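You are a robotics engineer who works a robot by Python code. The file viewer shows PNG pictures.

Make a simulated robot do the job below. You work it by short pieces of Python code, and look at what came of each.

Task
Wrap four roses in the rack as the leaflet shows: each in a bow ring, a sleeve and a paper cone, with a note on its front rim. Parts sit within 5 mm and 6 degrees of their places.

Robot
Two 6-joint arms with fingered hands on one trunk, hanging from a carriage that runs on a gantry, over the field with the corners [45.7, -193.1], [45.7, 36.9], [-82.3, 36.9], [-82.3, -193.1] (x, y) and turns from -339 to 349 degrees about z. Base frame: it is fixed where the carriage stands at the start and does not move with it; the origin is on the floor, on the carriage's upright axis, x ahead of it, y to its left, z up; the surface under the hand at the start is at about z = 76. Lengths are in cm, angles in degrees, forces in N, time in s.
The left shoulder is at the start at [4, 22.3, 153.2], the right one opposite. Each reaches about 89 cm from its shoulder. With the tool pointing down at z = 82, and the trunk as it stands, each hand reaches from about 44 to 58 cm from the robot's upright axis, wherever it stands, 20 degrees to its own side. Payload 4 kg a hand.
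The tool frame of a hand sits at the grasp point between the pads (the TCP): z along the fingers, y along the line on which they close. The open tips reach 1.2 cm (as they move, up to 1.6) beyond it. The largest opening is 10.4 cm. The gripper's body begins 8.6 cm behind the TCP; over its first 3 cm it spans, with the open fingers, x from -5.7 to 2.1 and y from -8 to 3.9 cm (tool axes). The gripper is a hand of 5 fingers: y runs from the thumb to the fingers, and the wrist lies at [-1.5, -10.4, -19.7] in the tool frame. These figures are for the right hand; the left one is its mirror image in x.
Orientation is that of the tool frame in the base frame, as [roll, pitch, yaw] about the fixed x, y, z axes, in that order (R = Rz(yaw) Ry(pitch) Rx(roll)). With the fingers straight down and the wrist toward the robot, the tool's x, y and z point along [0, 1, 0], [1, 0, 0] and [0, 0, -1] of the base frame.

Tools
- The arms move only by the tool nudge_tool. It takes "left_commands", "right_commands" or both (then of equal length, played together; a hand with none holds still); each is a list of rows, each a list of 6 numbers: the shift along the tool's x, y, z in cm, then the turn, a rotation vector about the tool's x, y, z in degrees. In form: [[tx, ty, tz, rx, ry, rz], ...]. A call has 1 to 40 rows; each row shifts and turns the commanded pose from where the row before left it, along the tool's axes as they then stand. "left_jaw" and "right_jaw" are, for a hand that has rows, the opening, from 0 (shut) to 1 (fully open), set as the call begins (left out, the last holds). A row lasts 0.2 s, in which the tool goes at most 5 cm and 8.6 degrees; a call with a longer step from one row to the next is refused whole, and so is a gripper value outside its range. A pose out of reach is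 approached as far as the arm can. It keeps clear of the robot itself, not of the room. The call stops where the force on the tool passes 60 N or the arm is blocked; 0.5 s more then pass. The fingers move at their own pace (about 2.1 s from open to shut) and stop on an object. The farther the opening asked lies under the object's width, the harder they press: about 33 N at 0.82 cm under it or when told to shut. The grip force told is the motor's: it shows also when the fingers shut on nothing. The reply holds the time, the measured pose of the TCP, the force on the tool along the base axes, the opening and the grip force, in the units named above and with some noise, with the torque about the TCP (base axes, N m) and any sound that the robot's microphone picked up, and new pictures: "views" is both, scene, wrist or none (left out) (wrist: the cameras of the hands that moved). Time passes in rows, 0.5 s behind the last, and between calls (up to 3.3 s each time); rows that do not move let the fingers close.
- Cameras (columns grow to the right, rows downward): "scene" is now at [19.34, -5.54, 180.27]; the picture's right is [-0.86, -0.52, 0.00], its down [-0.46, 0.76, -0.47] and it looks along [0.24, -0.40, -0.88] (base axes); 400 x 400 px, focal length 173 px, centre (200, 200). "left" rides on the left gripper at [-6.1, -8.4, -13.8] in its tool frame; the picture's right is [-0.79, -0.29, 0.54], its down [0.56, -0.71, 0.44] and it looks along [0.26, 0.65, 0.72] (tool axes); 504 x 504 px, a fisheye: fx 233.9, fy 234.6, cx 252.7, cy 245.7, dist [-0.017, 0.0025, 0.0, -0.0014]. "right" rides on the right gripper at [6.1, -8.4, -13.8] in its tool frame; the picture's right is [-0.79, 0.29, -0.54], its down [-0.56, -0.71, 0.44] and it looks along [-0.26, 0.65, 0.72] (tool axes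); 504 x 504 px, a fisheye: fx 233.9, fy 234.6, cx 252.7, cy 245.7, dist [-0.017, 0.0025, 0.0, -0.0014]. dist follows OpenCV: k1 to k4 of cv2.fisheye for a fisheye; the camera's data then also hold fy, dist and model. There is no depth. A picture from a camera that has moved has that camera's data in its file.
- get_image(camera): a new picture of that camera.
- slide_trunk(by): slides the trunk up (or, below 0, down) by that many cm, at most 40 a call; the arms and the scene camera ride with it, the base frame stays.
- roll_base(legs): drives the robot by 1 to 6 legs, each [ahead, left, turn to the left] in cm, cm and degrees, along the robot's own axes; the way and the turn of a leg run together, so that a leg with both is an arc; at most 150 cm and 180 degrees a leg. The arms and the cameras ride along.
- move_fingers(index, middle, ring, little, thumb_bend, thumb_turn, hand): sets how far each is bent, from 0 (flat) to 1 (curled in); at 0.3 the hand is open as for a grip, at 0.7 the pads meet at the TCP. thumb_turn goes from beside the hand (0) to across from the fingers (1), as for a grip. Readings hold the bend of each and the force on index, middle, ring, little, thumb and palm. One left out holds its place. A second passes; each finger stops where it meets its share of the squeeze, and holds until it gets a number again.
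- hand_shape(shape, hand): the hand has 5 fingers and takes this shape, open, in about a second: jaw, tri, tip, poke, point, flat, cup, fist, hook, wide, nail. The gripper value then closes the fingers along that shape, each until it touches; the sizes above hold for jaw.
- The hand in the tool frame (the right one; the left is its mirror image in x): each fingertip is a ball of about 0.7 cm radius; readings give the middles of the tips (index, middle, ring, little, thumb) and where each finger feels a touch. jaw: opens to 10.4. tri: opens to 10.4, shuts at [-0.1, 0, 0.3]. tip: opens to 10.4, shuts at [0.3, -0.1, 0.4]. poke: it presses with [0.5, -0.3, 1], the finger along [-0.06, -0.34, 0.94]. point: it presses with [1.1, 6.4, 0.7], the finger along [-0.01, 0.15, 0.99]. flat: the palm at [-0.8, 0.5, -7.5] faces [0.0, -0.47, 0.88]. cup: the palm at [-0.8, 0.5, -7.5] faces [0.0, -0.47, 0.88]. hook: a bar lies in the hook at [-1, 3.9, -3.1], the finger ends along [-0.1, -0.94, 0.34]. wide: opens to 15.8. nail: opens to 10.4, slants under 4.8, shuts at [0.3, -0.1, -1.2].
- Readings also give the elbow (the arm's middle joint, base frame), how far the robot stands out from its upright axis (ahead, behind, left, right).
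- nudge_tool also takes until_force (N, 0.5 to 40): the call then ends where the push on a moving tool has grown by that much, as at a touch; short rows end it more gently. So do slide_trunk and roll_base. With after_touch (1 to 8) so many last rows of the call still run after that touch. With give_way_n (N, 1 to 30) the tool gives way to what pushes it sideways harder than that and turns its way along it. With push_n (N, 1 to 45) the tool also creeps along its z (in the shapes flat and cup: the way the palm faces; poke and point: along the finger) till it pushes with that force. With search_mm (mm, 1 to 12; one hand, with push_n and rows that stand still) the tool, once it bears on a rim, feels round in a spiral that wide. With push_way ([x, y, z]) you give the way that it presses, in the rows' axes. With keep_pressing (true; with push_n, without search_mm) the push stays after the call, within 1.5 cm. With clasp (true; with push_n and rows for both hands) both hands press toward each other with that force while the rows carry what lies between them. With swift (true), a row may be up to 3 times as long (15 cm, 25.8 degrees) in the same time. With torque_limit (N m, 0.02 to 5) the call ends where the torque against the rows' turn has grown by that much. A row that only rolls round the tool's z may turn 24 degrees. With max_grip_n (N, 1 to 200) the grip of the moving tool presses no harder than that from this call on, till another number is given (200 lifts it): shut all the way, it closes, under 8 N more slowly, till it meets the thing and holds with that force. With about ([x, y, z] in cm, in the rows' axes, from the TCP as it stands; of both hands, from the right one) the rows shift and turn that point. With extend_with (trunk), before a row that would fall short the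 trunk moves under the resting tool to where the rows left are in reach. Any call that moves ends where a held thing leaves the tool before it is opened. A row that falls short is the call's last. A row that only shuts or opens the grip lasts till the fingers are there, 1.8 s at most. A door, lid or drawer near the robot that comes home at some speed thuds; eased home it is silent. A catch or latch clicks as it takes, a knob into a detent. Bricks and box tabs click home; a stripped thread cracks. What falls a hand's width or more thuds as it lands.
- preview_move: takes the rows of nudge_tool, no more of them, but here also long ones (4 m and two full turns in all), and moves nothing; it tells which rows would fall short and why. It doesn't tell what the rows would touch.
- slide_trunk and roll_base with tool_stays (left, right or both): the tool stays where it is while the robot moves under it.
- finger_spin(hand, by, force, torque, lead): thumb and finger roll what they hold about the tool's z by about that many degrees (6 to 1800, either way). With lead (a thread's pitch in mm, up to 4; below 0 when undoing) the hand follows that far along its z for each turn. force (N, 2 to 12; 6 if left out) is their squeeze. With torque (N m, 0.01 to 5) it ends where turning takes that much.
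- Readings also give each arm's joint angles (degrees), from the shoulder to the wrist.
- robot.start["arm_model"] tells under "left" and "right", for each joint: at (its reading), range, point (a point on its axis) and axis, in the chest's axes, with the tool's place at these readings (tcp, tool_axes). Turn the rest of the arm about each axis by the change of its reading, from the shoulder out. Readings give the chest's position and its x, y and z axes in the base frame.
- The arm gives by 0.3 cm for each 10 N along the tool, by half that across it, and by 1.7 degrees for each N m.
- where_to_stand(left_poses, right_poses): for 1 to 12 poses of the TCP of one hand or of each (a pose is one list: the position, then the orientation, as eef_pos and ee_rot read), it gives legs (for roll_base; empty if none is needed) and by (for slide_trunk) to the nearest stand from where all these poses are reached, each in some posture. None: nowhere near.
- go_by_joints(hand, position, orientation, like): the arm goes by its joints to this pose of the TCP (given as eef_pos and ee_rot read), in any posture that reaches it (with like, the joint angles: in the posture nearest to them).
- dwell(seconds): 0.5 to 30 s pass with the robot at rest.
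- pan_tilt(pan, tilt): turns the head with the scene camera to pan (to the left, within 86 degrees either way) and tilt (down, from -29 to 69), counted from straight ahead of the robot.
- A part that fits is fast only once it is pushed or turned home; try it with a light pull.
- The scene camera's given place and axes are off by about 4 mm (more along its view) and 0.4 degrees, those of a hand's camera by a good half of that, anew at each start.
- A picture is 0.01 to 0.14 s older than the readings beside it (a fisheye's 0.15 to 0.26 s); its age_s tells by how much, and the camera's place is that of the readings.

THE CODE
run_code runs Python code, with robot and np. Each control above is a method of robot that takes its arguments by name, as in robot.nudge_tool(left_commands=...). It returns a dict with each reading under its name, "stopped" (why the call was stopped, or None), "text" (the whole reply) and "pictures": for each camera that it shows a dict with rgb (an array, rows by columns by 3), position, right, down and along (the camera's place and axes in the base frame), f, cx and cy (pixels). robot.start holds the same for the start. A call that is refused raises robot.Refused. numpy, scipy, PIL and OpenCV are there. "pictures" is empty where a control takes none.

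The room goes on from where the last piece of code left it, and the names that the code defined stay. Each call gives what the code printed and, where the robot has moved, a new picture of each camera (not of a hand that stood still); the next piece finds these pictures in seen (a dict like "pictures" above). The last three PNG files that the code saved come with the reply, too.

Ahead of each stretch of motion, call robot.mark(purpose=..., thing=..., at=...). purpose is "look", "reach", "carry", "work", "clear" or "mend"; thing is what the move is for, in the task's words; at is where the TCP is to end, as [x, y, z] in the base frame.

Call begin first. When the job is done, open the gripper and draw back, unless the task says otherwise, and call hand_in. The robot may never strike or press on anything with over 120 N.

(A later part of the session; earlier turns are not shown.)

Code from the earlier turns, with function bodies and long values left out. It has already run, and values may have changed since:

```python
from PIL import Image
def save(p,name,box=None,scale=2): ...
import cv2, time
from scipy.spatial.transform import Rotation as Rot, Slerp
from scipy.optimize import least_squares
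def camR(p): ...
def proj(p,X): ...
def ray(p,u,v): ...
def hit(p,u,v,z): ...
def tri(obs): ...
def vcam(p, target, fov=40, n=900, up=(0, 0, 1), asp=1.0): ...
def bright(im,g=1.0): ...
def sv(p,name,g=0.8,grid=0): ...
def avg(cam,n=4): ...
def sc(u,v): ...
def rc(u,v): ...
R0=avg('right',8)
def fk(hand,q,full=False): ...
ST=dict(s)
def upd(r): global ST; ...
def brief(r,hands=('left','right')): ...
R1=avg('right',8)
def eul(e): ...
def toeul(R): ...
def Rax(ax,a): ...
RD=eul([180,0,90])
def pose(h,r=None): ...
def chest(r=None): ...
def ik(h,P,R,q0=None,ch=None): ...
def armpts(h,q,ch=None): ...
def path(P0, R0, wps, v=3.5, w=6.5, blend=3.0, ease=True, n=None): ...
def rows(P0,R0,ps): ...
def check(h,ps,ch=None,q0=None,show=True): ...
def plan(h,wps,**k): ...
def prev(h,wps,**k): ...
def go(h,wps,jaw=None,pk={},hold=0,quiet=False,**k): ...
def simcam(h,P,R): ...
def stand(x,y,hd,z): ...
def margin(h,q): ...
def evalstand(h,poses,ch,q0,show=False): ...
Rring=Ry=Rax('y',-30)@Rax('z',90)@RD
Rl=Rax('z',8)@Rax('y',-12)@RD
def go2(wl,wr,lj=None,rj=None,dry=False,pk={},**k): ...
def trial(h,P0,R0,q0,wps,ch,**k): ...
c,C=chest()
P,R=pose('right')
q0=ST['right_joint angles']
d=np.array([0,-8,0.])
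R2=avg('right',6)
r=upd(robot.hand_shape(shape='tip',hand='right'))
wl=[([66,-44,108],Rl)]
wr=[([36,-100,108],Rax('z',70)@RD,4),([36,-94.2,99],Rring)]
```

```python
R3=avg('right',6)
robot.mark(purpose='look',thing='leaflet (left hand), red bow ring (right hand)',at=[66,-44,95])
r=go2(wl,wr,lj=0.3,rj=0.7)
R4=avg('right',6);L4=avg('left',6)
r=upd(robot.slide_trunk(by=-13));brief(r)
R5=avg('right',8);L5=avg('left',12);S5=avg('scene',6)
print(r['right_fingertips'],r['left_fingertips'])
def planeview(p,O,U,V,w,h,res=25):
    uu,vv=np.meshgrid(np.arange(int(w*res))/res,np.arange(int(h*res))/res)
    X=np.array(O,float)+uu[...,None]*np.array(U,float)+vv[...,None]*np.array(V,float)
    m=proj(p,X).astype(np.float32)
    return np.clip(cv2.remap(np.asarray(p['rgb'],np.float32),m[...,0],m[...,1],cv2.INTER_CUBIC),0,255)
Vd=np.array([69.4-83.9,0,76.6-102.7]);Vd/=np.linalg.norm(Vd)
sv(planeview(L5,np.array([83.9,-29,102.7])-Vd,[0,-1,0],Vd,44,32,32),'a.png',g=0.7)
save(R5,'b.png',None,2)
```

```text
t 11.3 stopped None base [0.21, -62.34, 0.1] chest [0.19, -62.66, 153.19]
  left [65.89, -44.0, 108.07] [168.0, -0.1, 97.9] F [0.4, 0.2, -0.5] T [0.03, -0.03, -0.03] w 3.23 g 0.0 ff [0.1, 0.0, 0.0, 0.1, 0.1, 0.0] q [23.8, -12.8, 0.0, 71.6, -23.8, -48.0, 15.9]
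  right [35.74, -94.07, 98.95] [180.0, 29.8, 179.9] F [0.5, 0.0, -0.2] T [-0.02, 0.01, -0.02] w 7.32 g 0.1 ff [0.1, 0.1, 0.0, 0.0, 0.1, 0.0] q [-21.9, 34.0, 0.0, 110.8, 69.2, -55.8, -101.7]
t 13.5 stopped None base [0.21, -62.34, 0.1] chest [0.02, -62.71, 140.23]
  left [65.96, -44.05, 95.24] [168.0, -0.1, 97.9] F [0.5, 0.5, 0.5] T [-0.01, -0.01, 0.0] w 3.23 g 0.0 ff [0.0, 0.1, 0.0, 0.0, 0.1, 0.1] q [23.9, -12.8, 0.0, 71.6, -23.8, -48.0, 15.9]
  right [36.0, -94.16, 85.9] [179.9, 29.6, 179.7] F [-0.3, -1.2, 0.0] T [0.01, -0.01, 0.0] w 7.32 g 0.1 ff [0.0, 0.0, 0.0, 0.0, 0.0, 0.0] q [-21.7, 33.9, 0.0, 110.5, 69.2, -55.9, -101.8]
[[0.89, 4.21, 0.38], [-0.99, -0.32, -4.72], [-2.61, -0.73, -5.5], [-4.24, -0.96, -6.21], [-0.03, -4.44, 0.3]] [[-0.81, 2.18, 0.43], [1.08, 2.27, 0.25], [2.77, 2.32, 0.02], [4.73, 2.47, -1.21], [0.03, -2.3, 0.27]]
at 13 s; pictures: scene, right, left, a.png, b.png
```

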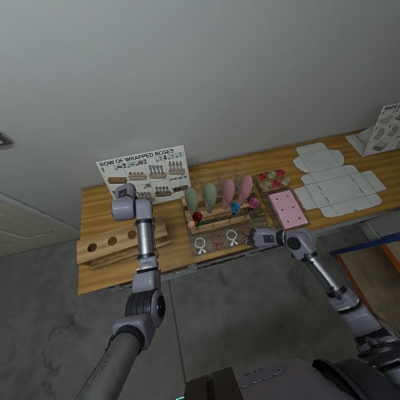

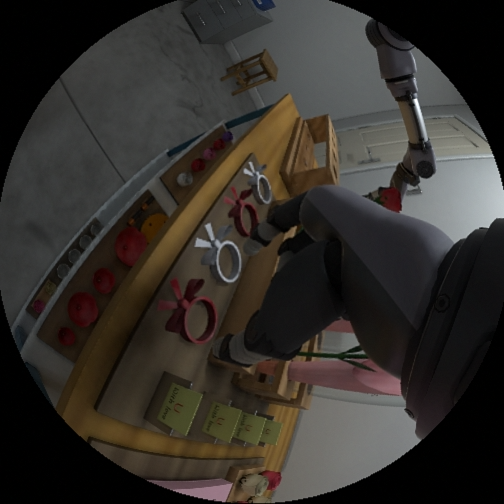

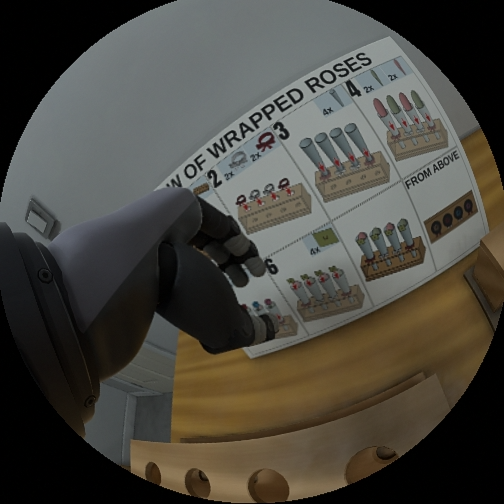

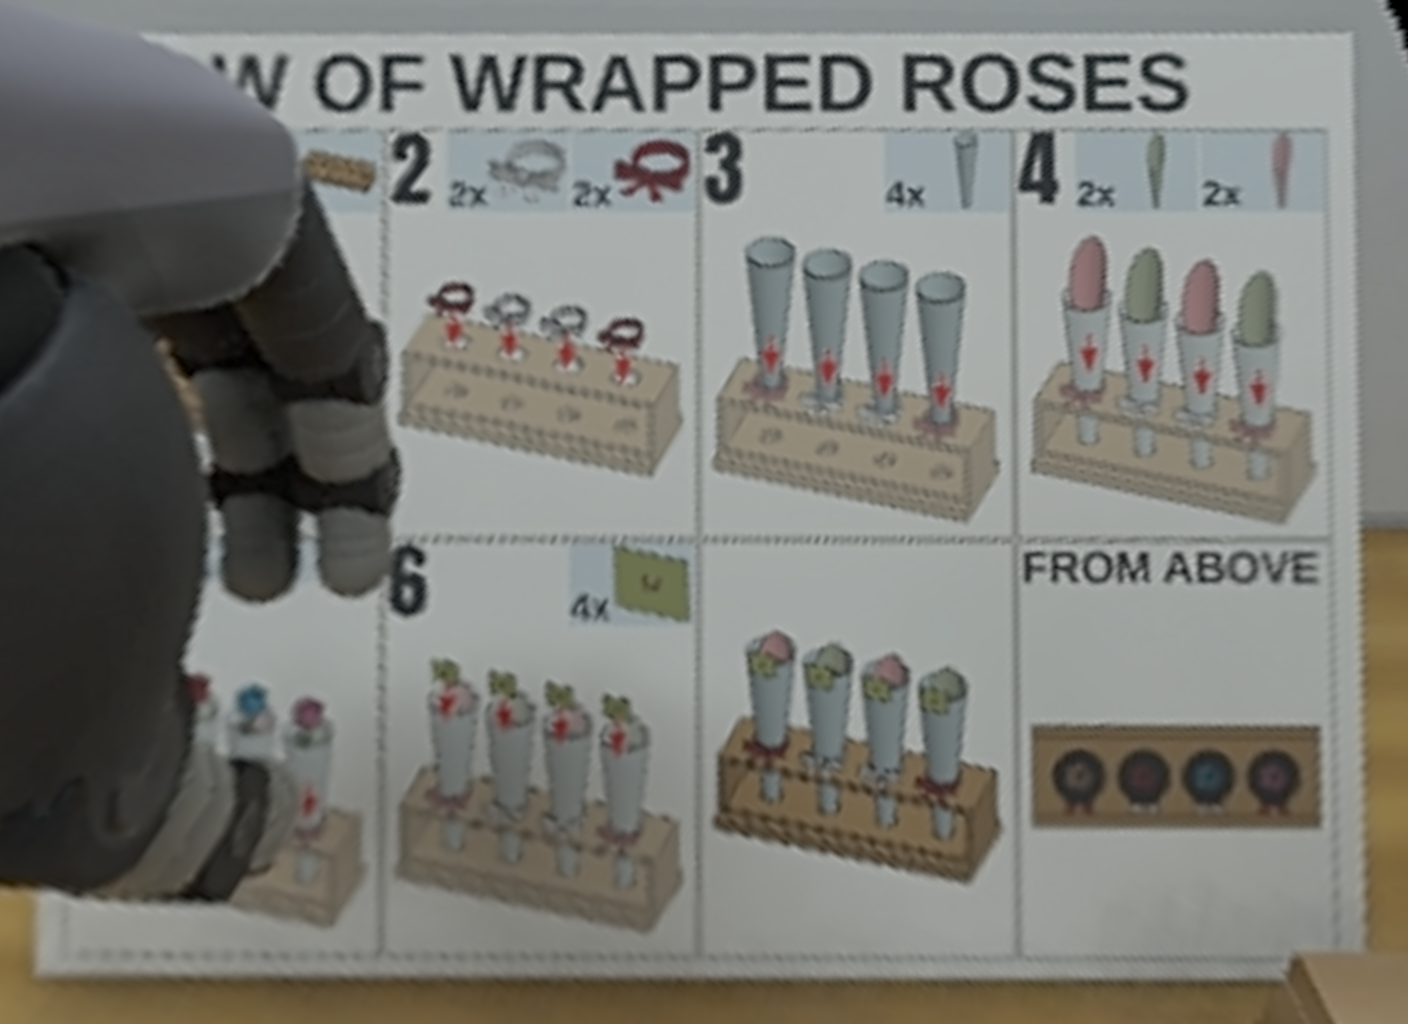

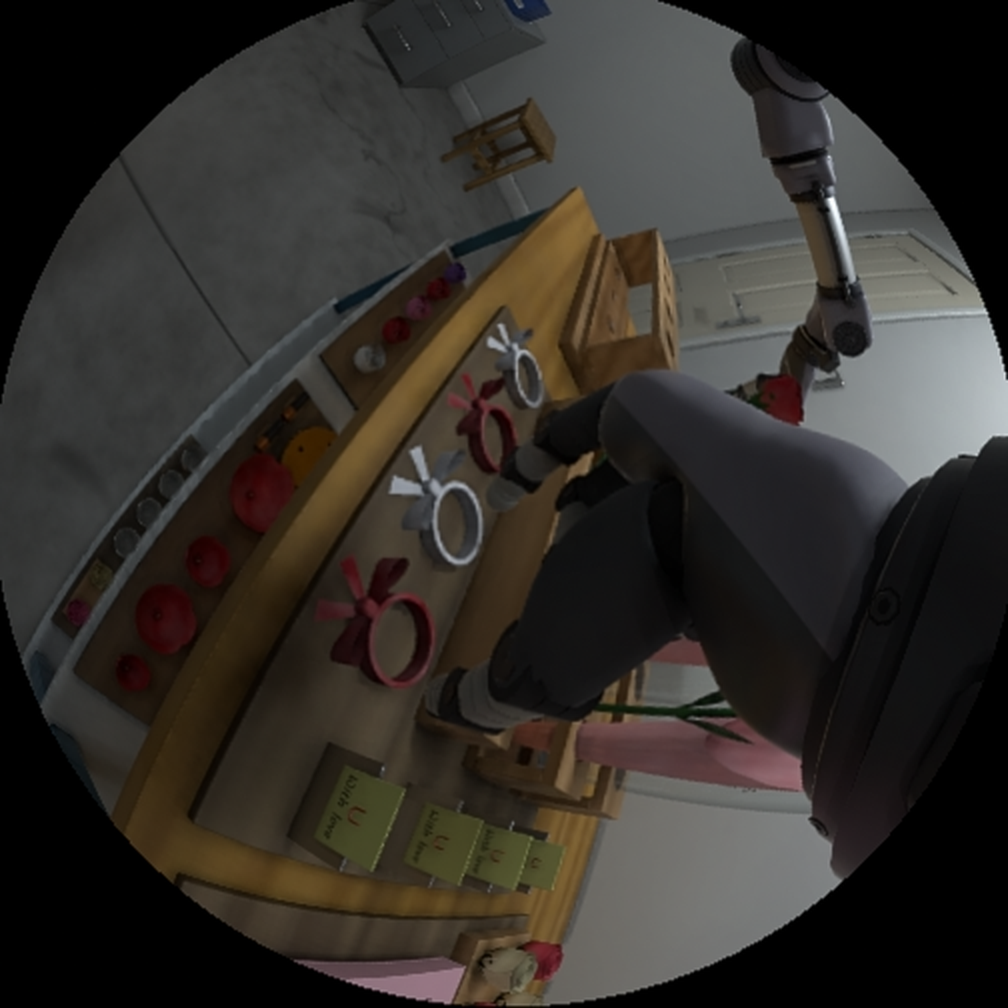

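```python
O=np.array([83.9,-29,102.7])-Vd
sv(planeview(L5,O+np.array([0,-21,0])+Vd*17,[0,-1,0],Vd,22,13,64),'a.png',g=0.65)
sv(vcam(R5,[42,-103,78],40,1000),'b.png',g=0.6,grid=100)
sv(vcam(R5,[40,-92,77],45,1000),'c.png',g=0.6,grid=100)
```

```text
at 13 s; pictures: a.png, b.png, c.png
```

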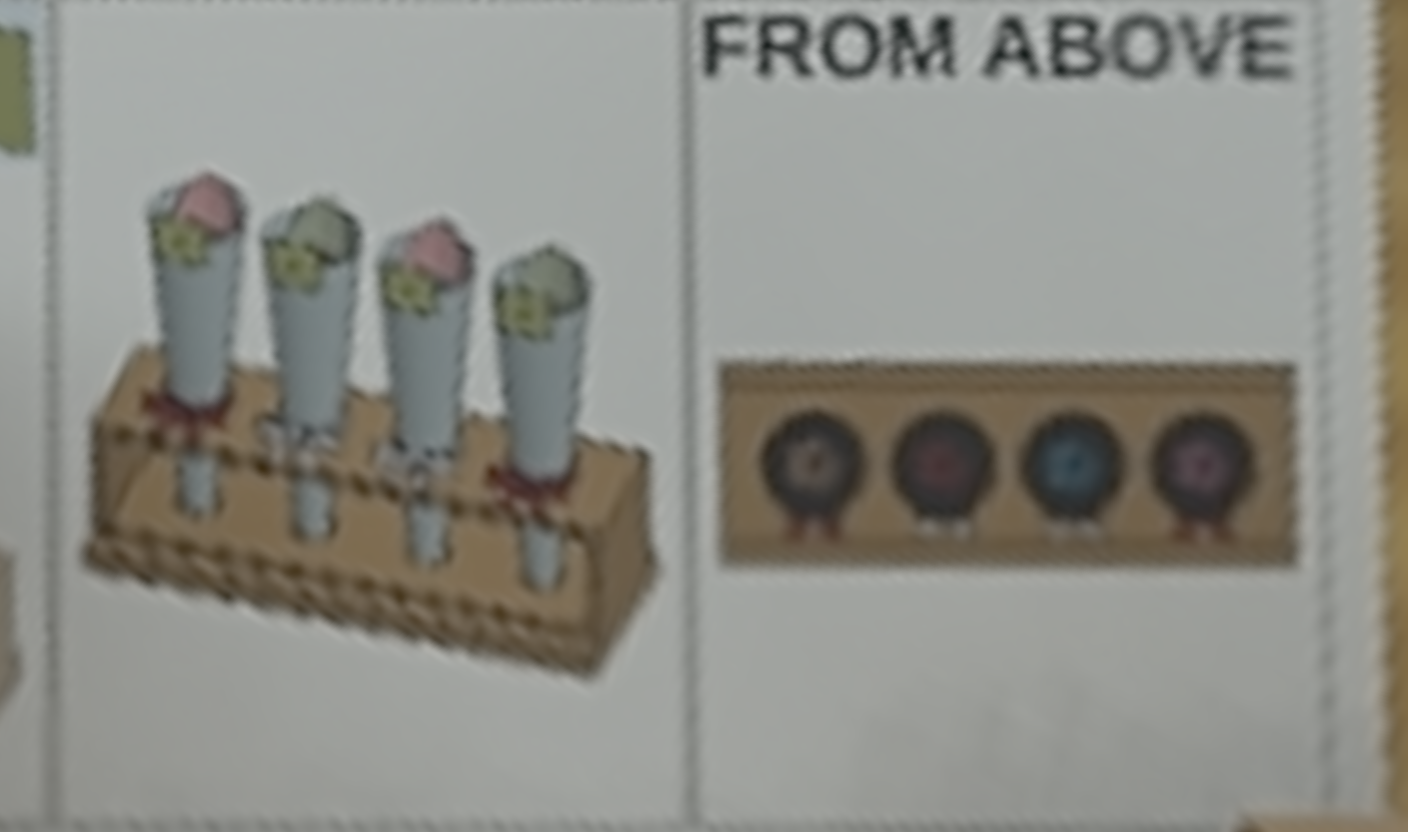

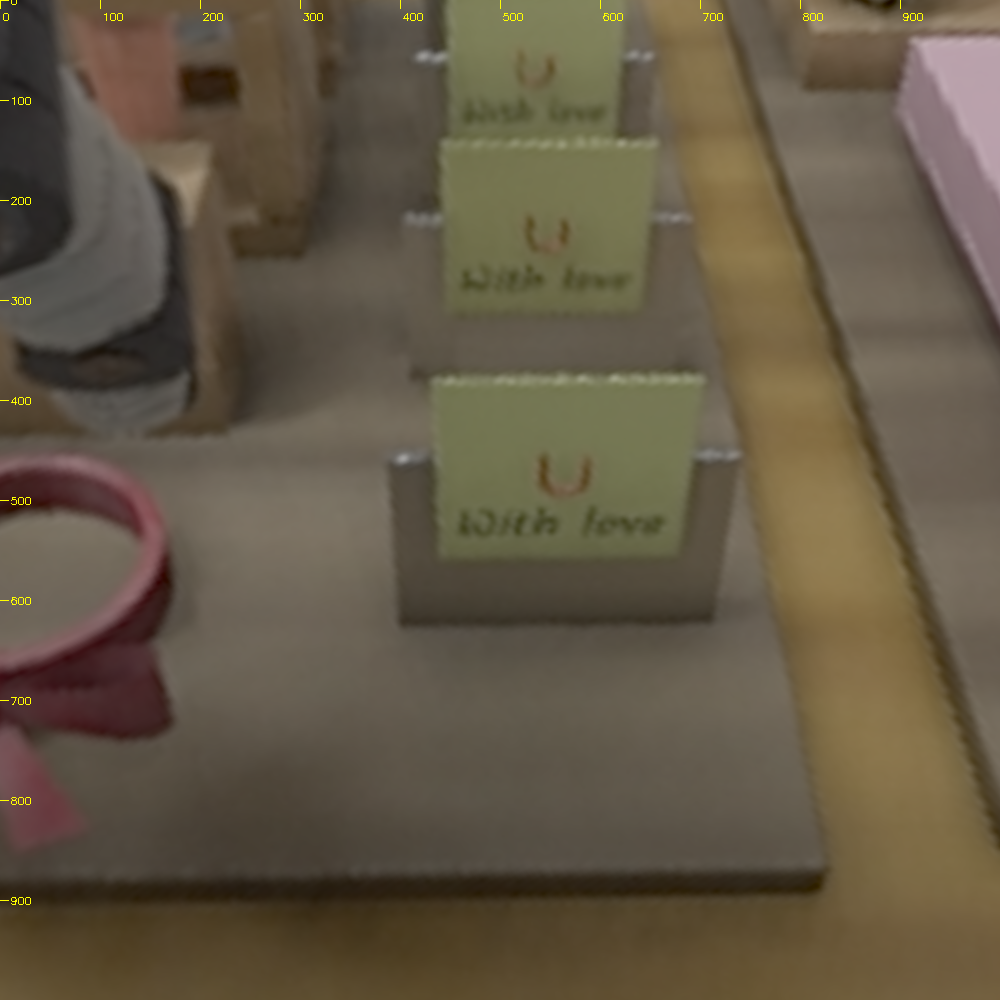

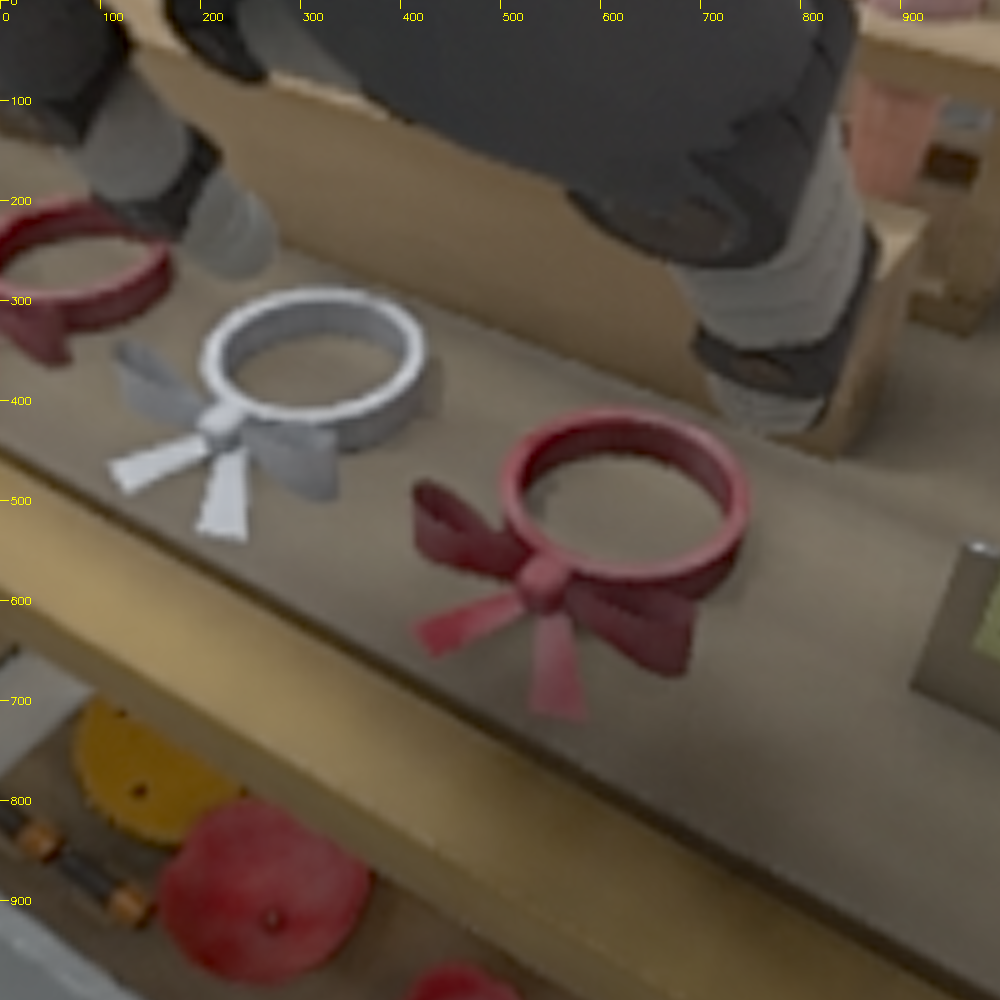

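```python
from scipy.ndimage import map_coordinates, gaussian_filter
from scipy.optimize import minimize
def samp(img,uv): return map_coordinates(img,[uv[...,1],uv[...,0]],order=1,mode='nearest')
def circ(c,r,n=72,a0=0,a1=360,N=None):
    a=np.radians(np.linspace(a0,a1,n));X=np.c_[r*np.cos(a),r*np.sin(a),0*a]
    if N is not None: X=X@N.T
    return X+np.array(c,float)
def chan(p,kind):
    im=np.asarray(p['rgb'],float)
    return {'w':im.mean(2),'r':im[...,0],'g':im[...,1],'b':im[...,2],'gold':im[...,0]-im[...,2],'green':im[...,1]-0.5*(im[...,0]+im[...,2])}[kind]
def fitring(p,c,z,kind,r=2.5):
    I=gaussian_filter(chan(p,kind),0.5)
    def f(x): return -samp(I,proj(p,circ([x[0],x[1],z],x[2],90,-150,150))).mean()
    best=min(((f([c[0]+a,c[1]+b,r]),c[0]+a,c[1]+b) for a in np.arange(-.8,.81,.1) for b in np.arange(-.8,.81,.1)))
    o=minimize(f,[best[1],best[2],r],method='Nelder-Mead',options=dict(initial_simplex=np.array([best[1],best[2],r])+np.r_[np.zeros((1,3)),0.1*np.eye(3)]))
    return o.x
def draw(v,curves,col=(0,255,0),g=0.65,dots=None):
    im=bright(v['rgb'],g).copy()
    for X in curves:
        uv=proj(v,X)
        if len(uv)==1: cv2.drawMarker(im,tuple(int(round(t)) for t in uv[0]),col,cv2.MARKER_CROSS,14,1)
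        else: cv2.polylines(im,[np.round(uv*16).astype(np.int32)],False,col,1,cv2.LINE_AA,4)
    return im
for nm,c,k in (('w1',(40.7,-69),'w'),('r1',(40.7,-77.4),'r'),('w2',(40.7,-85.8),'w'),('r2',(40.7,-94.2),'r')):
    obs=[]
    for n,p in (('R0',R0),('R1',R1),('R3',R3),('R4',R4),('R5',R5)):
        x=fitring(p,c,77.5,k);print(nm,n,x,end=' | ');obs.append((p,*proj(p,[x[0],x[1],77.5])))
    print('\n   ->',*tri(obs))
def top(p,x0,x1,y0,y1,z,res=30):
    # top view: x up, y to the left
    im=planeview(p,[x1,y1,z],[0,-1,0],[-1,0,0],y1-y0,x1-x0,res);return im
ims=[top(p,34,46,-108,-64,77.5) for p in (R1,R4,R5)]
sv(np.vstack(ims),'a.png',g=0.6)
save(R4,'b.png',None,2)
```

```text
w1 R0 [ 41.34 -68.98   2.4 ] | w1 R1 [ 41.31 -68.51   2.46] | w1 R3 [ 41.4  -68.26   2.44] | w1 R4 [ 41.27 -68.49   2.43] | w1 R5 [ 41.72 -68.09   2.49] | 
   -> [ 41.25 -68.7   77.85] [0.04 0.04 0.17 0.17 0.14]
r1 R0 [ 41.33 -77.71   2.43] | r1 R1 [ 41.22 -76.82   2.53] | r1 R3 [ 41.32 -76.63   2.5 ] | r1 R4 [ 41.26 -76.95   2.51] | r1 R5 [ 41.33 -76.55   2.39] | 
   -> [ 41.09 -77.08  77.98] [0.18 0.1  0.21 0.2  0.16]
w2 R0 [ 41.15 -86.     2.41] | w2 R1 [ 41.09 -85.61   2.45] | w2 R3 [ 41.16 -85.43   2.47] | w2 R4 [ 41.11 -85.72   2.46] | w2 R5 [ 41.49 -85.59   2.48] | 
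   -> [ 41.09 -85.71  77.74] [0.03 0.09 0.19 0.14 0.19]
r2 R0 [ 41.11 -95.07   2.48] | r2 R1 [ 41.12 -94.13   2.51] | r2 R3 [ 41.08 -93.84   2.5 ] | r2 R4 [ 41.05 -94.31   2.48] | r2 R5 [ 41.4  -94.24   2.49] | 
   -> [ 40.93 -94.24  77.99] [0.14 0.14 0.34 0.23 0.22]
at 13 s; pictures: a.png, b.png
```

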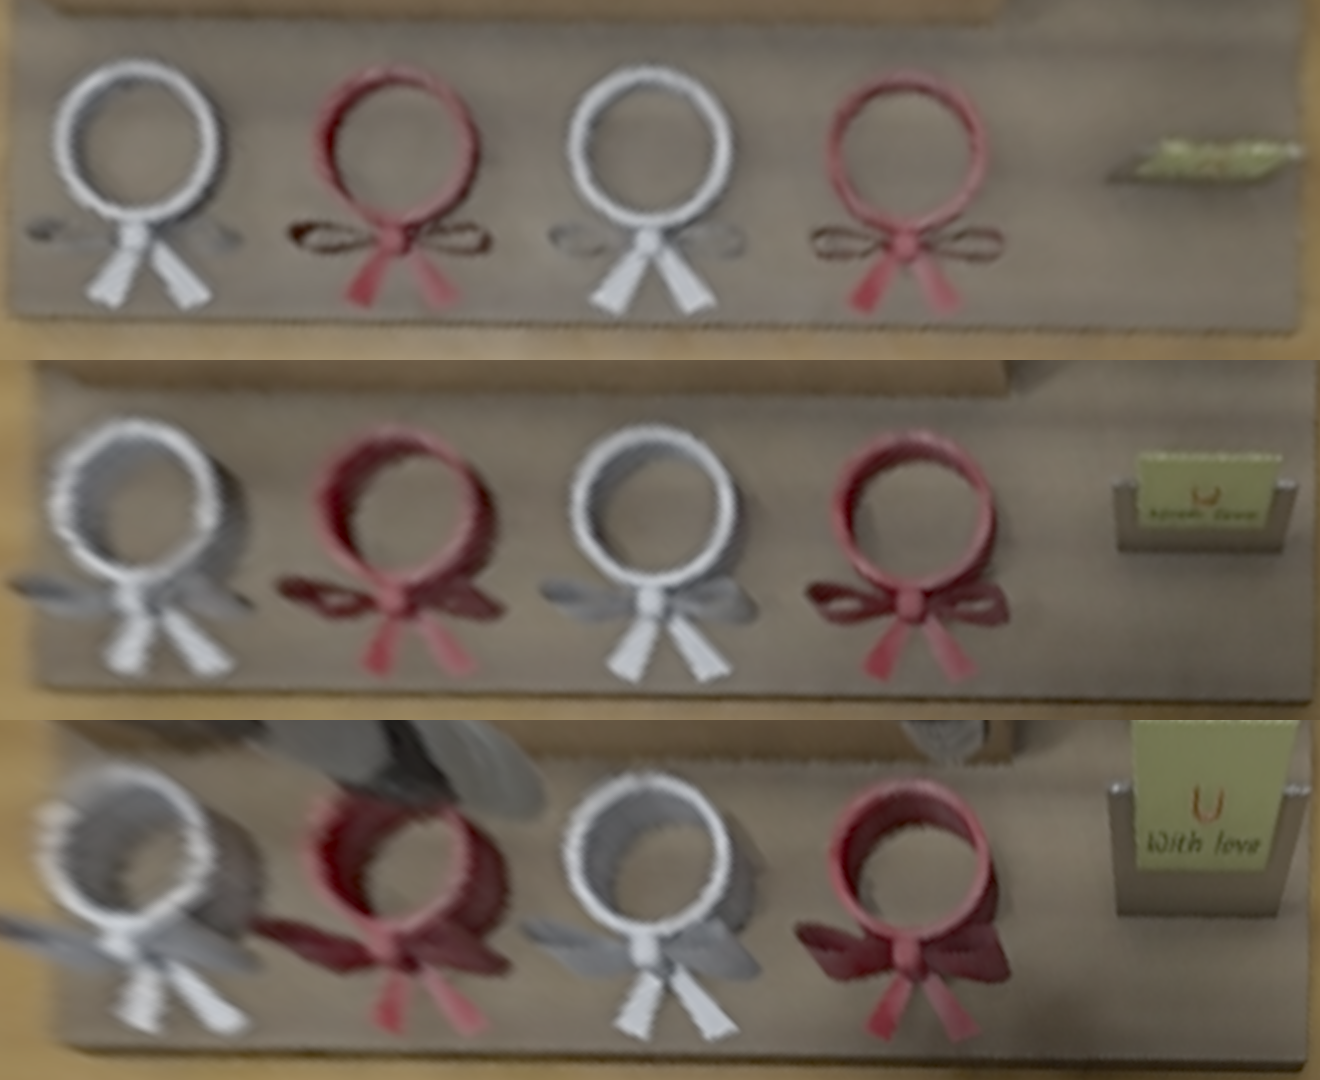

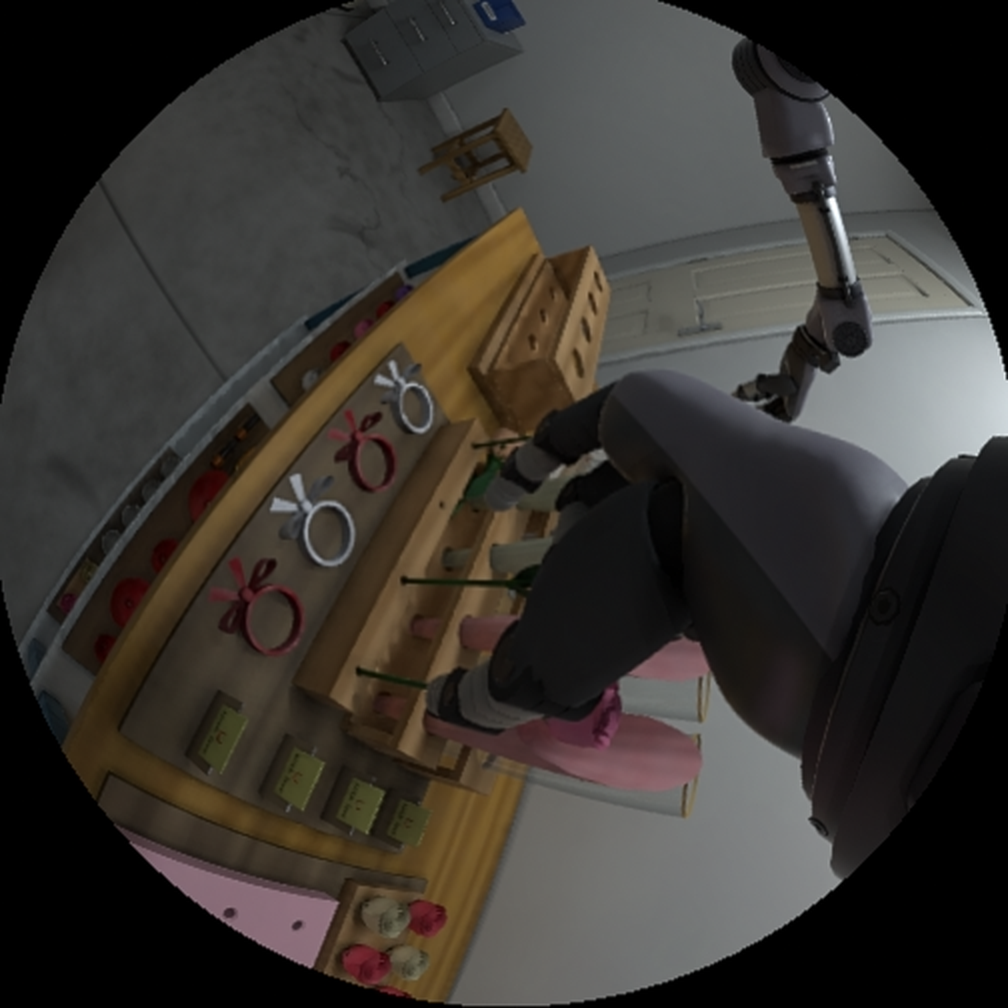

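```python
def ball(p,c,r):
    c=np.array(c,float);d=c-p['position'];d/=np.linalg.norm(d);u=np.cross(d,[0.1,0.2,1]);u/=np.linalg.norm(u);w=np.cross(d,u)
    return circ(c,r,40,N=np.c_[u,w,d])
def tips(h,r=None):
    r=r or ST;P,R=pose(h,r);return np.array(r[h+'_fingertips'])@R.T+P
T=tips('right')
ims=[]
for i in (0,4):
    v=vcam(R5,T[i],22,600);ims.append(draw(v,[ball(v,T[i],0.7)],g=0.55))
Image.fromarray(np.hstack(ims)).save('a.png')
OB=[]
for nm,c,k in (('w1',(41.25,-68.7),'w'),('r1',(41.15,-77.1),'r'),('w2',(41.1,-85.7),'w'),('r2',(41,-94.2),'r')):
    for n,p in (('R0',R0),('R1',R1),('R2',R2),('R3',R3),('R4',R4),('R5',R5)):
        if n=='R0' and k=='r' or (n=='R5' and nm=='r1'): continue
        x=fitring(p,c,77.8,k);OB.append((nm,p,proj(p,[x[0],x[1],77.8]),1.0 if k=='w' else 0.6))
def corr(p,d):
    q=dict(p);M=camR(p);q['position']=p['position']+M@d[:3];M=M@Rot.from_rotvec(np.radians(d[3:])).as_matrix();q['right'],q['down'],q['along']=M.T;return q
def bundle(OB,show=True):
    names=sorted(set(o[0] for o in OB));X0=[tri([(o[1],*o[2]) for o in OB if o[0]==n])[0] for n in names]
    def f(x):
        X=dict(zip(names,x[6:].reshape(-1,3)))
        return np.concatenate([(proj(corr(p,x[:6]),X[n])-uv)*w/0.4 for n,p,uv,w in OB]+[x[:3]/0.15,x[3:6]/0.15])
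    o=least_squares(f,np.r_[np.zeros(6),np.ravel(X0)])
    sd=np.sqrt(np.diag(np.linalg.inv(o.jac.T@o.jac)))
    if show:
        print('mount',o.x[:6],'sd',sd[:6],'rms',np.sqrt(np.mean(o.fun**2)))
        for n,X,e in zip(names,o.x[6:].reshape(-1,3),sd[6:].reshape(-1,3)):print(n,X,e)
    return o.x[:6],dict(zip(names,o.x[6:].reshape(-1,3)))
dR,LM=bundle(OB)
P,R=pose('right');print(R.T@(R5['position']-P))
for i in range(3):
    r=robot.get_image(camera='right');print(r.keys(),r['pictures']['right']['position'],r['pictures']['right']['along'])
```

```text
mount [ 0.11 -0.09  0.1  -0.15  0.16 -0.18] sd [0.11 0.08 0.13 0.1  0.1  0.08] rms 0.6143328121050544
r1 [ 41.18 -77.28  78.15] [0.15 0.23 0.41]
r2 [ 41.03 -94.3   78.09] [0.11 0.08 0.23]
w1 [ 41.27 -69.02  78.11] [0.07 0.1  0.16]
w2 [ 41.07 -85.93  78.12] [0.07 0.08 0.17]
[  5.87  -8.39 -13.85]
dict_keys(['stopped', 'text', 'taken', 'pictures']) [  24.02 -102.51   95.03] [ 0.58  0.64 -0.49]
dict_keys(['stopped', 'text', 'taken', 'pictures']) [  24.02 -102.51   95.03] [ 0.58  0.64 -0.49]
dict_keys(['stopped', 'text', 'taken', 'pictures']) [  24.02 -102.51   95.03] [ 0.58  0.64 -0.49]
at 13 s; pictures: a.png
```

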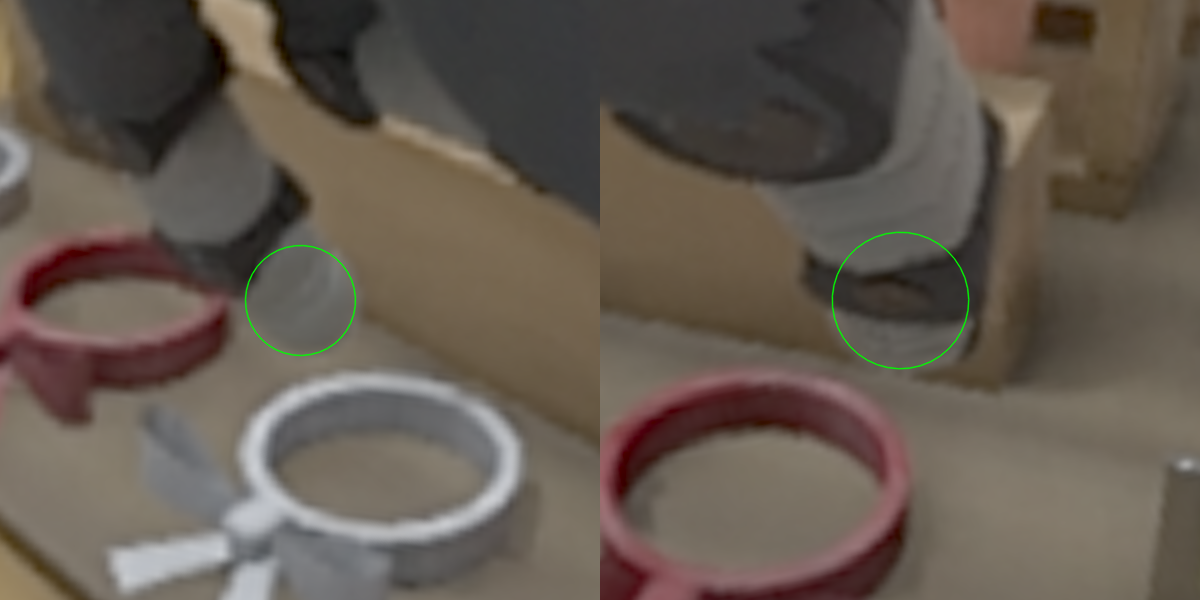

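```python
def frame(y,z):
    y=np.array(y,float);y/=np.linalg.norm(y);z=np.array(z,float);z-=y*(z@y);z/=np.linalg.norm(z);return np.c_[np.cross(y,z),y,z]
def pinchpose(C,u,a,fi,th):
    fi=np.array(fi,float);th=np.array(th,float)
    Ft=frame(fi-th,[0,0,1]);R=frame(u,a)@Ft.T
    return np.array(C,float)-R@((fi+th)/2),R
FI,TH=[0.78,3.25,0.42],[-0.02,-3.5,0.33]
A30=[0.5,0,-0.866]
Pg,Rg=pinchpose([41.05,-94.28,77.55],[0,1,0],A30,FI,TH);print(Pg,toeul(Rg))
Robs=Rax('z',-25)@Rax('y',-10)@RD
wl=[([58,-44,101],Rax('z',-5)@Rax('y',-12)@RD,5),([46,-45,104],Robs)]
wr=[(Pg+[-1,0,4.5],Rg,2),(Pg+[0,0,2.2],Rg)]
go2(wl,wr,dry=True)
```

```text
[ 41.2  -94.21  78.07] [175.36  29.68 172.21]
left 8 rows; err 0.0 qmin [  1. -14.   0.  77. -21. -87. -26.] qmax [ 22. -11.   0. 128.  10. -51.  11.] maxstep 10.4 end [  1. -11.   0. 128.  10. -87. -26.]
right 8 rows; err 0.0 qmin [ -21.   25.    0.   91.   69.  -56. -111.] qmax [  -9.   33.    0.  109.   72.  -56. -102.] maxstep 3.3 end [  -9.   25.    0.   91.   72.  -56. -111.]
left hand would fall short: row 1, 2, 3, 4, 5, 6, 7, 8 (row 1: the arm would meet the robot's body; short by 0.5 cm and 1.0 degrees; another posture of the arm reaches the last pose; with extend_with the robot looks for a place from which the rows are in reach)
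left fingertips at the last pose, as now bent (base frame): [[47.7, -46.6, 103.8], [48.6, -45.0, 103.9], [49.3, -43.3, 104.2], [50.0, -41.5, 105.4], [44.0, -44.0, 103.1]]
right fingertips at the last pose, as now bent (base frame): [[41.0, -89.8, 79.8], [39.7, -94.6, 84.9], [40.6, -95.1, 86.3], [41.6, -95.5, 87.7], [41.0, -98.4, 79.8]]
at 13 s; pictures: scene
```

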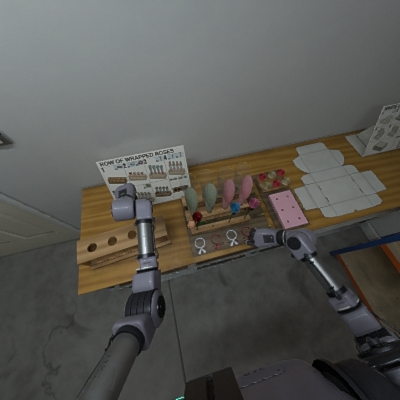

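```python
Robs=Rax('z',-35)@Rax('y',-10)@RD
wl=[([58,-39,101],Rax('z',-8)@Rax('y',-12)@RD,5),([47,-39,104],Robs)]
go2(wl,wr,dry=True)
```

```text
left 9 rows; err 0.0 qmin [  2. -12.   0.  77. -20. -83. -20.] qmax [ 22.  15.   0. 126.  36. -51.  11.] maxstep 9.9 end [  2.  15.   0. 126.  36. -83. -20.]
right 9 rows; err 0.0 qmin [ -21.   25.    0.   91.   69.  -56. -111.] qmax [  -9.   33.    0.  109.   72.  -56. -102.] maxstep 2.8 end [  -9.   25.    0.   91.   72.  -56. -111.]
every row is in reach
left fingertips at the last pose, as now bent (base frame): [[48.4, -40.8, 103.8], [49.5, -39.4, 103.9], [50.5, -37.9, 104.2], [51.5, -36.2, 105.4], [45.2, -37.6, 103.1]]
right fingertips at the last pose, as now bent (base frame): [[41.0, -89.8, 79.9], [39.7, -94.6, 84.9], [40.6, -95.1, 86.4], [41.6, -95.5, 87.7], [41.0, -98.4, 79.8]]
at 13 s; pictures: scene
```

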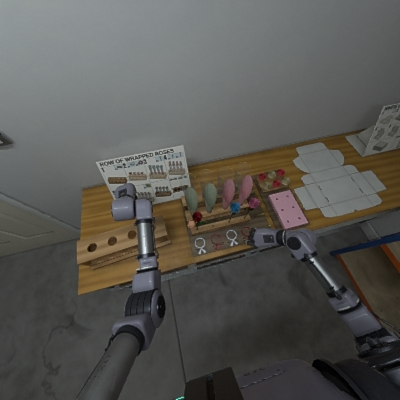

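```python
robot.mark(purpose='reach',thing='red bow ring',at=Pg.round(1).tolist())
r=go2(wl,wr,views='both')
for h in('left','right'):
    P,R=pose(h);p=r['pictures'][h];print(h,R.T@(p['position']-P),(R.T@camR(p)).T.round(4).tolist())
R6=avg('right',6);L6=avg('left',6);S6=avg('scene',4)
print(R6['position']-r['pictures']['right']['position'])
for z in (77.7,77.9,78.1): print(z,fitring(R6,(41.05,-94.3),z,'r'),fitring(R6,(41.05,-85.8),z,'w'))
print(tips('right')[[0,4]])
v=vcam(R6,[41,-94,78],50,1000);T=tips('right')
Image.fromarray(draw(v,[circ([41.05,-94.28,77.85],2.7),circ([41.05,-94.28,76.65],2.7)]+[ball(v,T[i],.7) for i in(0,4)])).save('a.png')
sv(vcam(L6,[52,-62,88],90,1100),'b.png',g=0.7)
```

```text
t 15.9 stopped None base [0.21, -62.34, 0.1] chest [0.01, -62.72, 140.22]
  left [46.99, -38.99, 103.76] [170.0, -0.1, 54.9] F [0.3, 0.1, 0.7] T [-0.03, -0.02, -0.03] w 3.23 g 0.0 ff [0.1, 0.0, 0.0, 0.1, 0.0, 0.1] q [1.8, 14.5, 0.0, 125.7, 36.1, -82.3, -20.1]
  right [41.21, -94.13, 80.44] [175.3, 30.0, 172.5] F [-0.1, 0.1, -0.4] T [0.01, 0.03, -0.02] w 7.32 g 0.0 ff [0.0, 0.1, 0.0, 0.1, 0.1, 0.0] q [-9.6, 25.6, 0.0, 91.5, 72.0, -56.4, -111.3]
left [ -6.12  -8.4  -13.94] [[-0.7885, -0.2892, 0.5428], [0.559, -0.7051, 0.4363], [0.2565, 0.6474, 0.7177]]
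right [  6.14  -8.34 -13.64] [[-0.7884, 0.2899, -0.5425], [-0.5593, -0.7051, 0.436], [-0.2561, 0.6472, 0.7181]]
[0. 0. 0.]
77.7 [ 41.13 -94.23   2.56] [ 40.93 -85.71   2.42]
77.9 [ 40.89 -94.37   2.51] [ 40.7  -86.01   2.38]
78.1 [ 40.66 -94.51   2.47] [ 40.47 -86.31   2.33]
[[ 41.01 -89.84  79.97]
 [ 40.99 -98.54  79.88]]
at 16 s; pictures: scene, right, left, a.png, b.png
```

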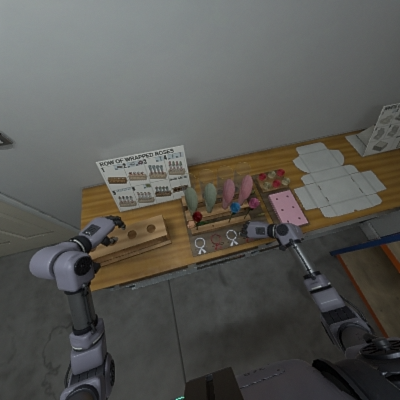

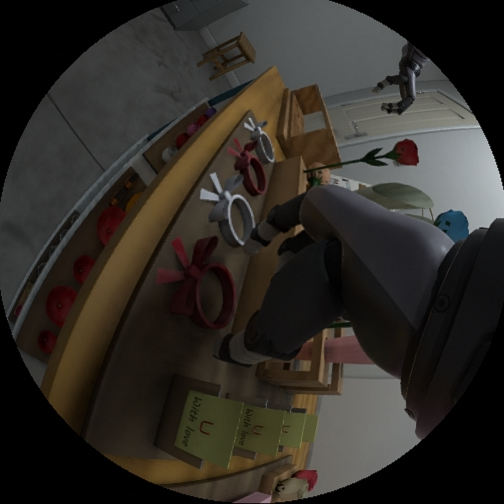

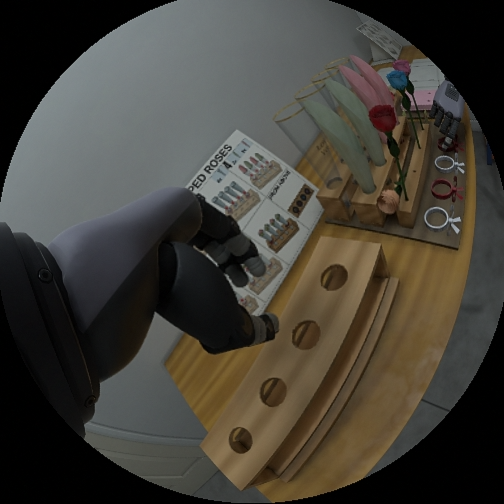

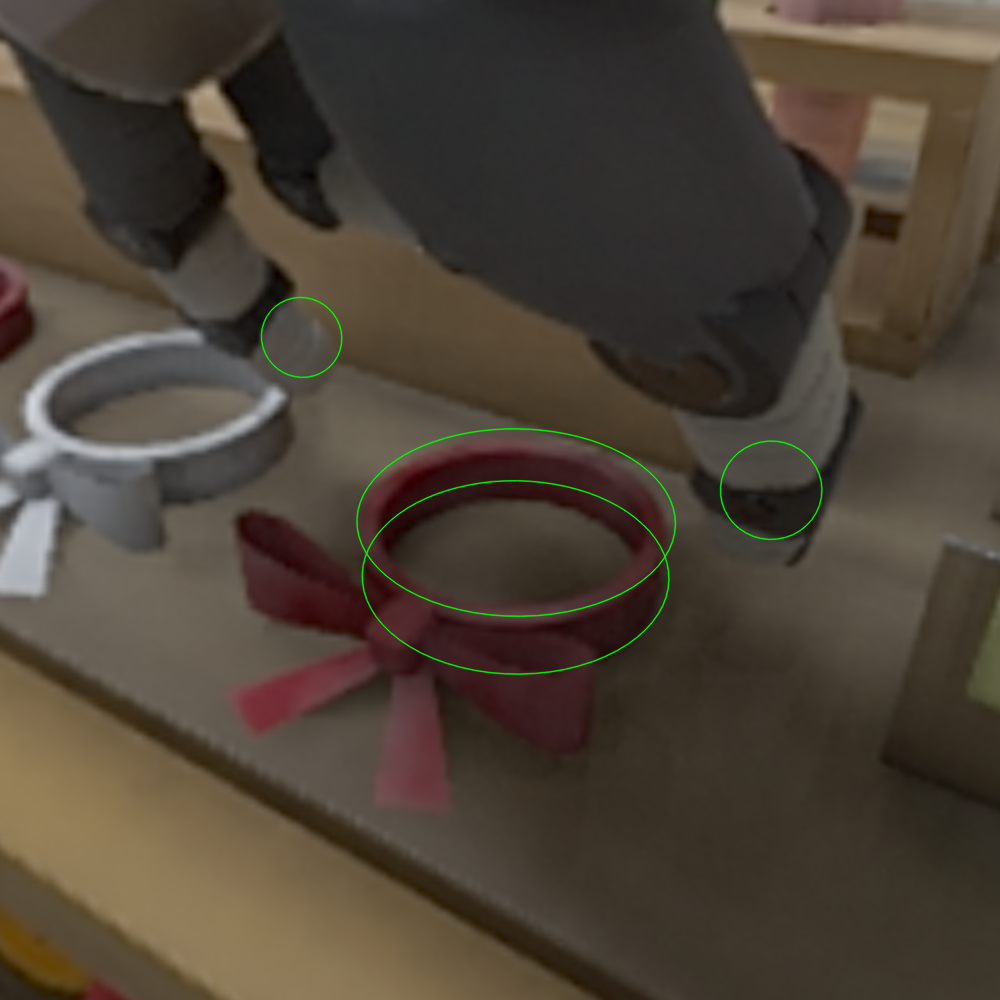

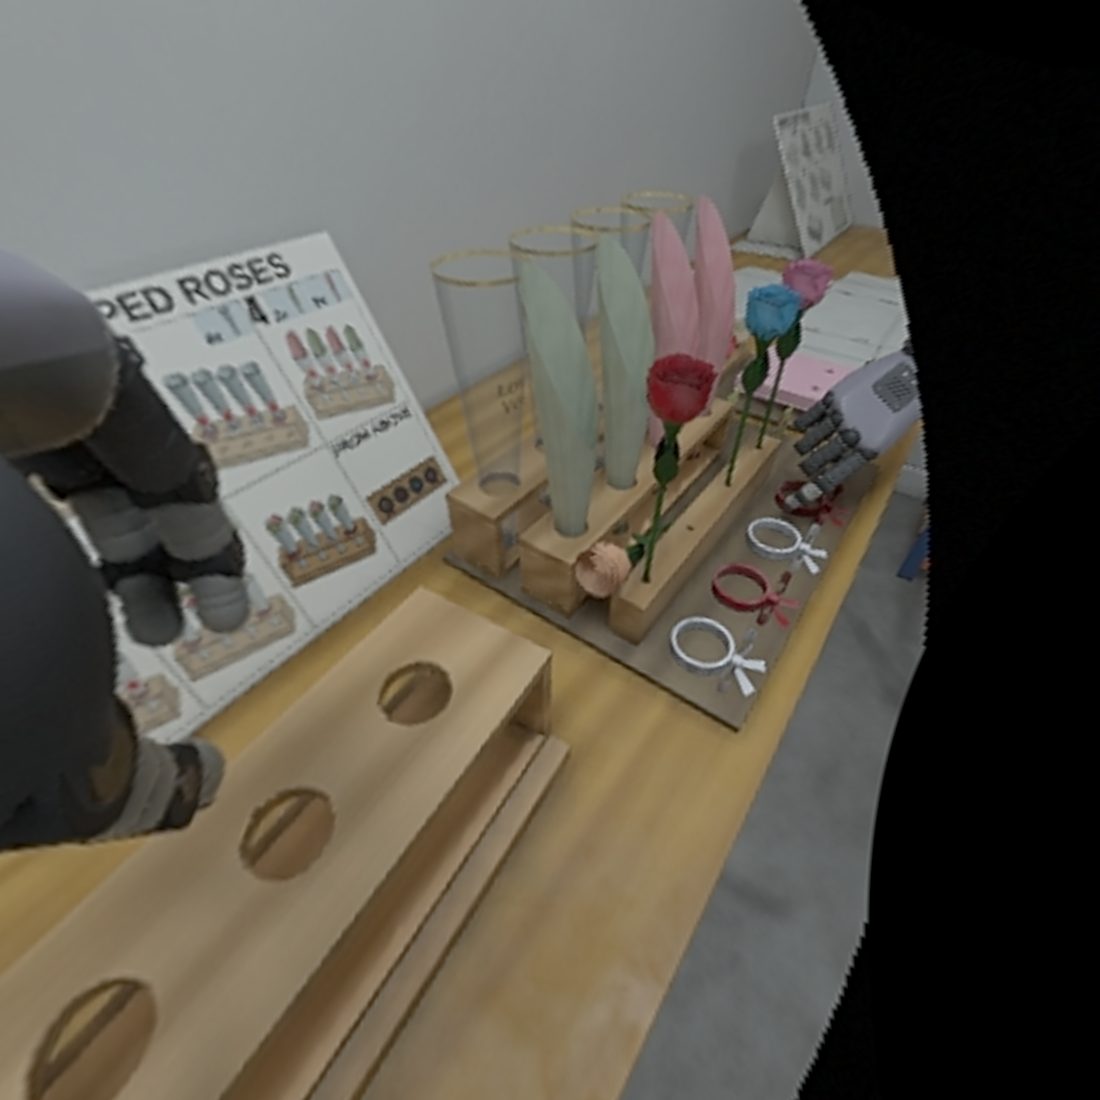

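```python
def orth(M): U,_,Vt=np.linalg.svd(M);return U@Vt
CAMT={'right':(np.array([6.1,-8.37,-13.78]),orth(np.array([[-0.7885,0.2895,-0.5426],[-0.559,-0.7052,0.436],[-0.2563,0.6473,0.718]]).T)),
      'left':(np.array([-6.1,-8.37,-13.78]),orth(np.array([[-0.7885,-0.2895,0.5426],[0.559,-0.7052,0.436],[0.2563,0.6473,0.718]]).T))}
def campose(h,p):
    R=camR(p)@CAMT[h][1].T;return p['position']-R@CAMT[h][0],R
def pose(h,r=None):
    return campose(h,robot.get_image(camera=h)['pictures'][h])
print(pose('right')[0],pose('left')[0],Pg)
Pg,Rg=pinchpose([41.02,-94.3,77.5],[0,1,0],A30,FI,TH)
r=go('right',[(Pg,Rg)],pk=dict(v=0.7),until_force=4)
print(tips('right')[[0,4]])
R7=avg('right',4)
if r['stopped'] is None:
    r=upd(robot.nudge_tool(right_commands=[[0]*6]*2,right_jaw=0.0,max_grip_n=6));print(r['text'])
R8=avg('right',4)
ims=[]
for p in (R7,R8):
    v=vcam(p,[41,-94,78],45,700);T=tips('right')
    ims.append(draw(v,[circ([41.02,-94.3,77.8],2.7)]+([ball(v,T[i],.7) for i in(0,4)] if p is R8 else [])))
Image.fromarray(np.hstack(ims)).save('a.png')
```

```text
[ 41.25 -94.09  80.3 ] [ 46.94 -38.97 103.92] [ 41.2  -94.21  78.07]
t 17.7 stopped stopped in row 5 (right hand): the force on the tool changed by as much as was asked; the commanded pose now lies on the row's line, as far along as the tool got base [0.21, -62.34, 0.1] chest [0.02, -62.72, 140.22]
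  right [41.1, -94.18, 78.32] [175.3, 29.6, 171.9] F [0.8, -0.3, 1.8] T [-0.04, -0.03, 0.03] w 7.28 g 0.1 ff [0.1, 0.0, 0.0, 0.0, 1.3, 0.1] q [-8.0, 24.0, 0.0, 86.7, 72.4, -55.9, -114.4]
   right_touch [None, None, None, None, [0.27, -4.92, 1.07]]
  off [-0.06  0.12  0.3 ] [ 0.14  0.17 -0.27]
[[ 40.95 -89.81  77.87]
 [ 40.84 -98.51  77.76]]
at 19 s; pictures: scene, right, a.png
```

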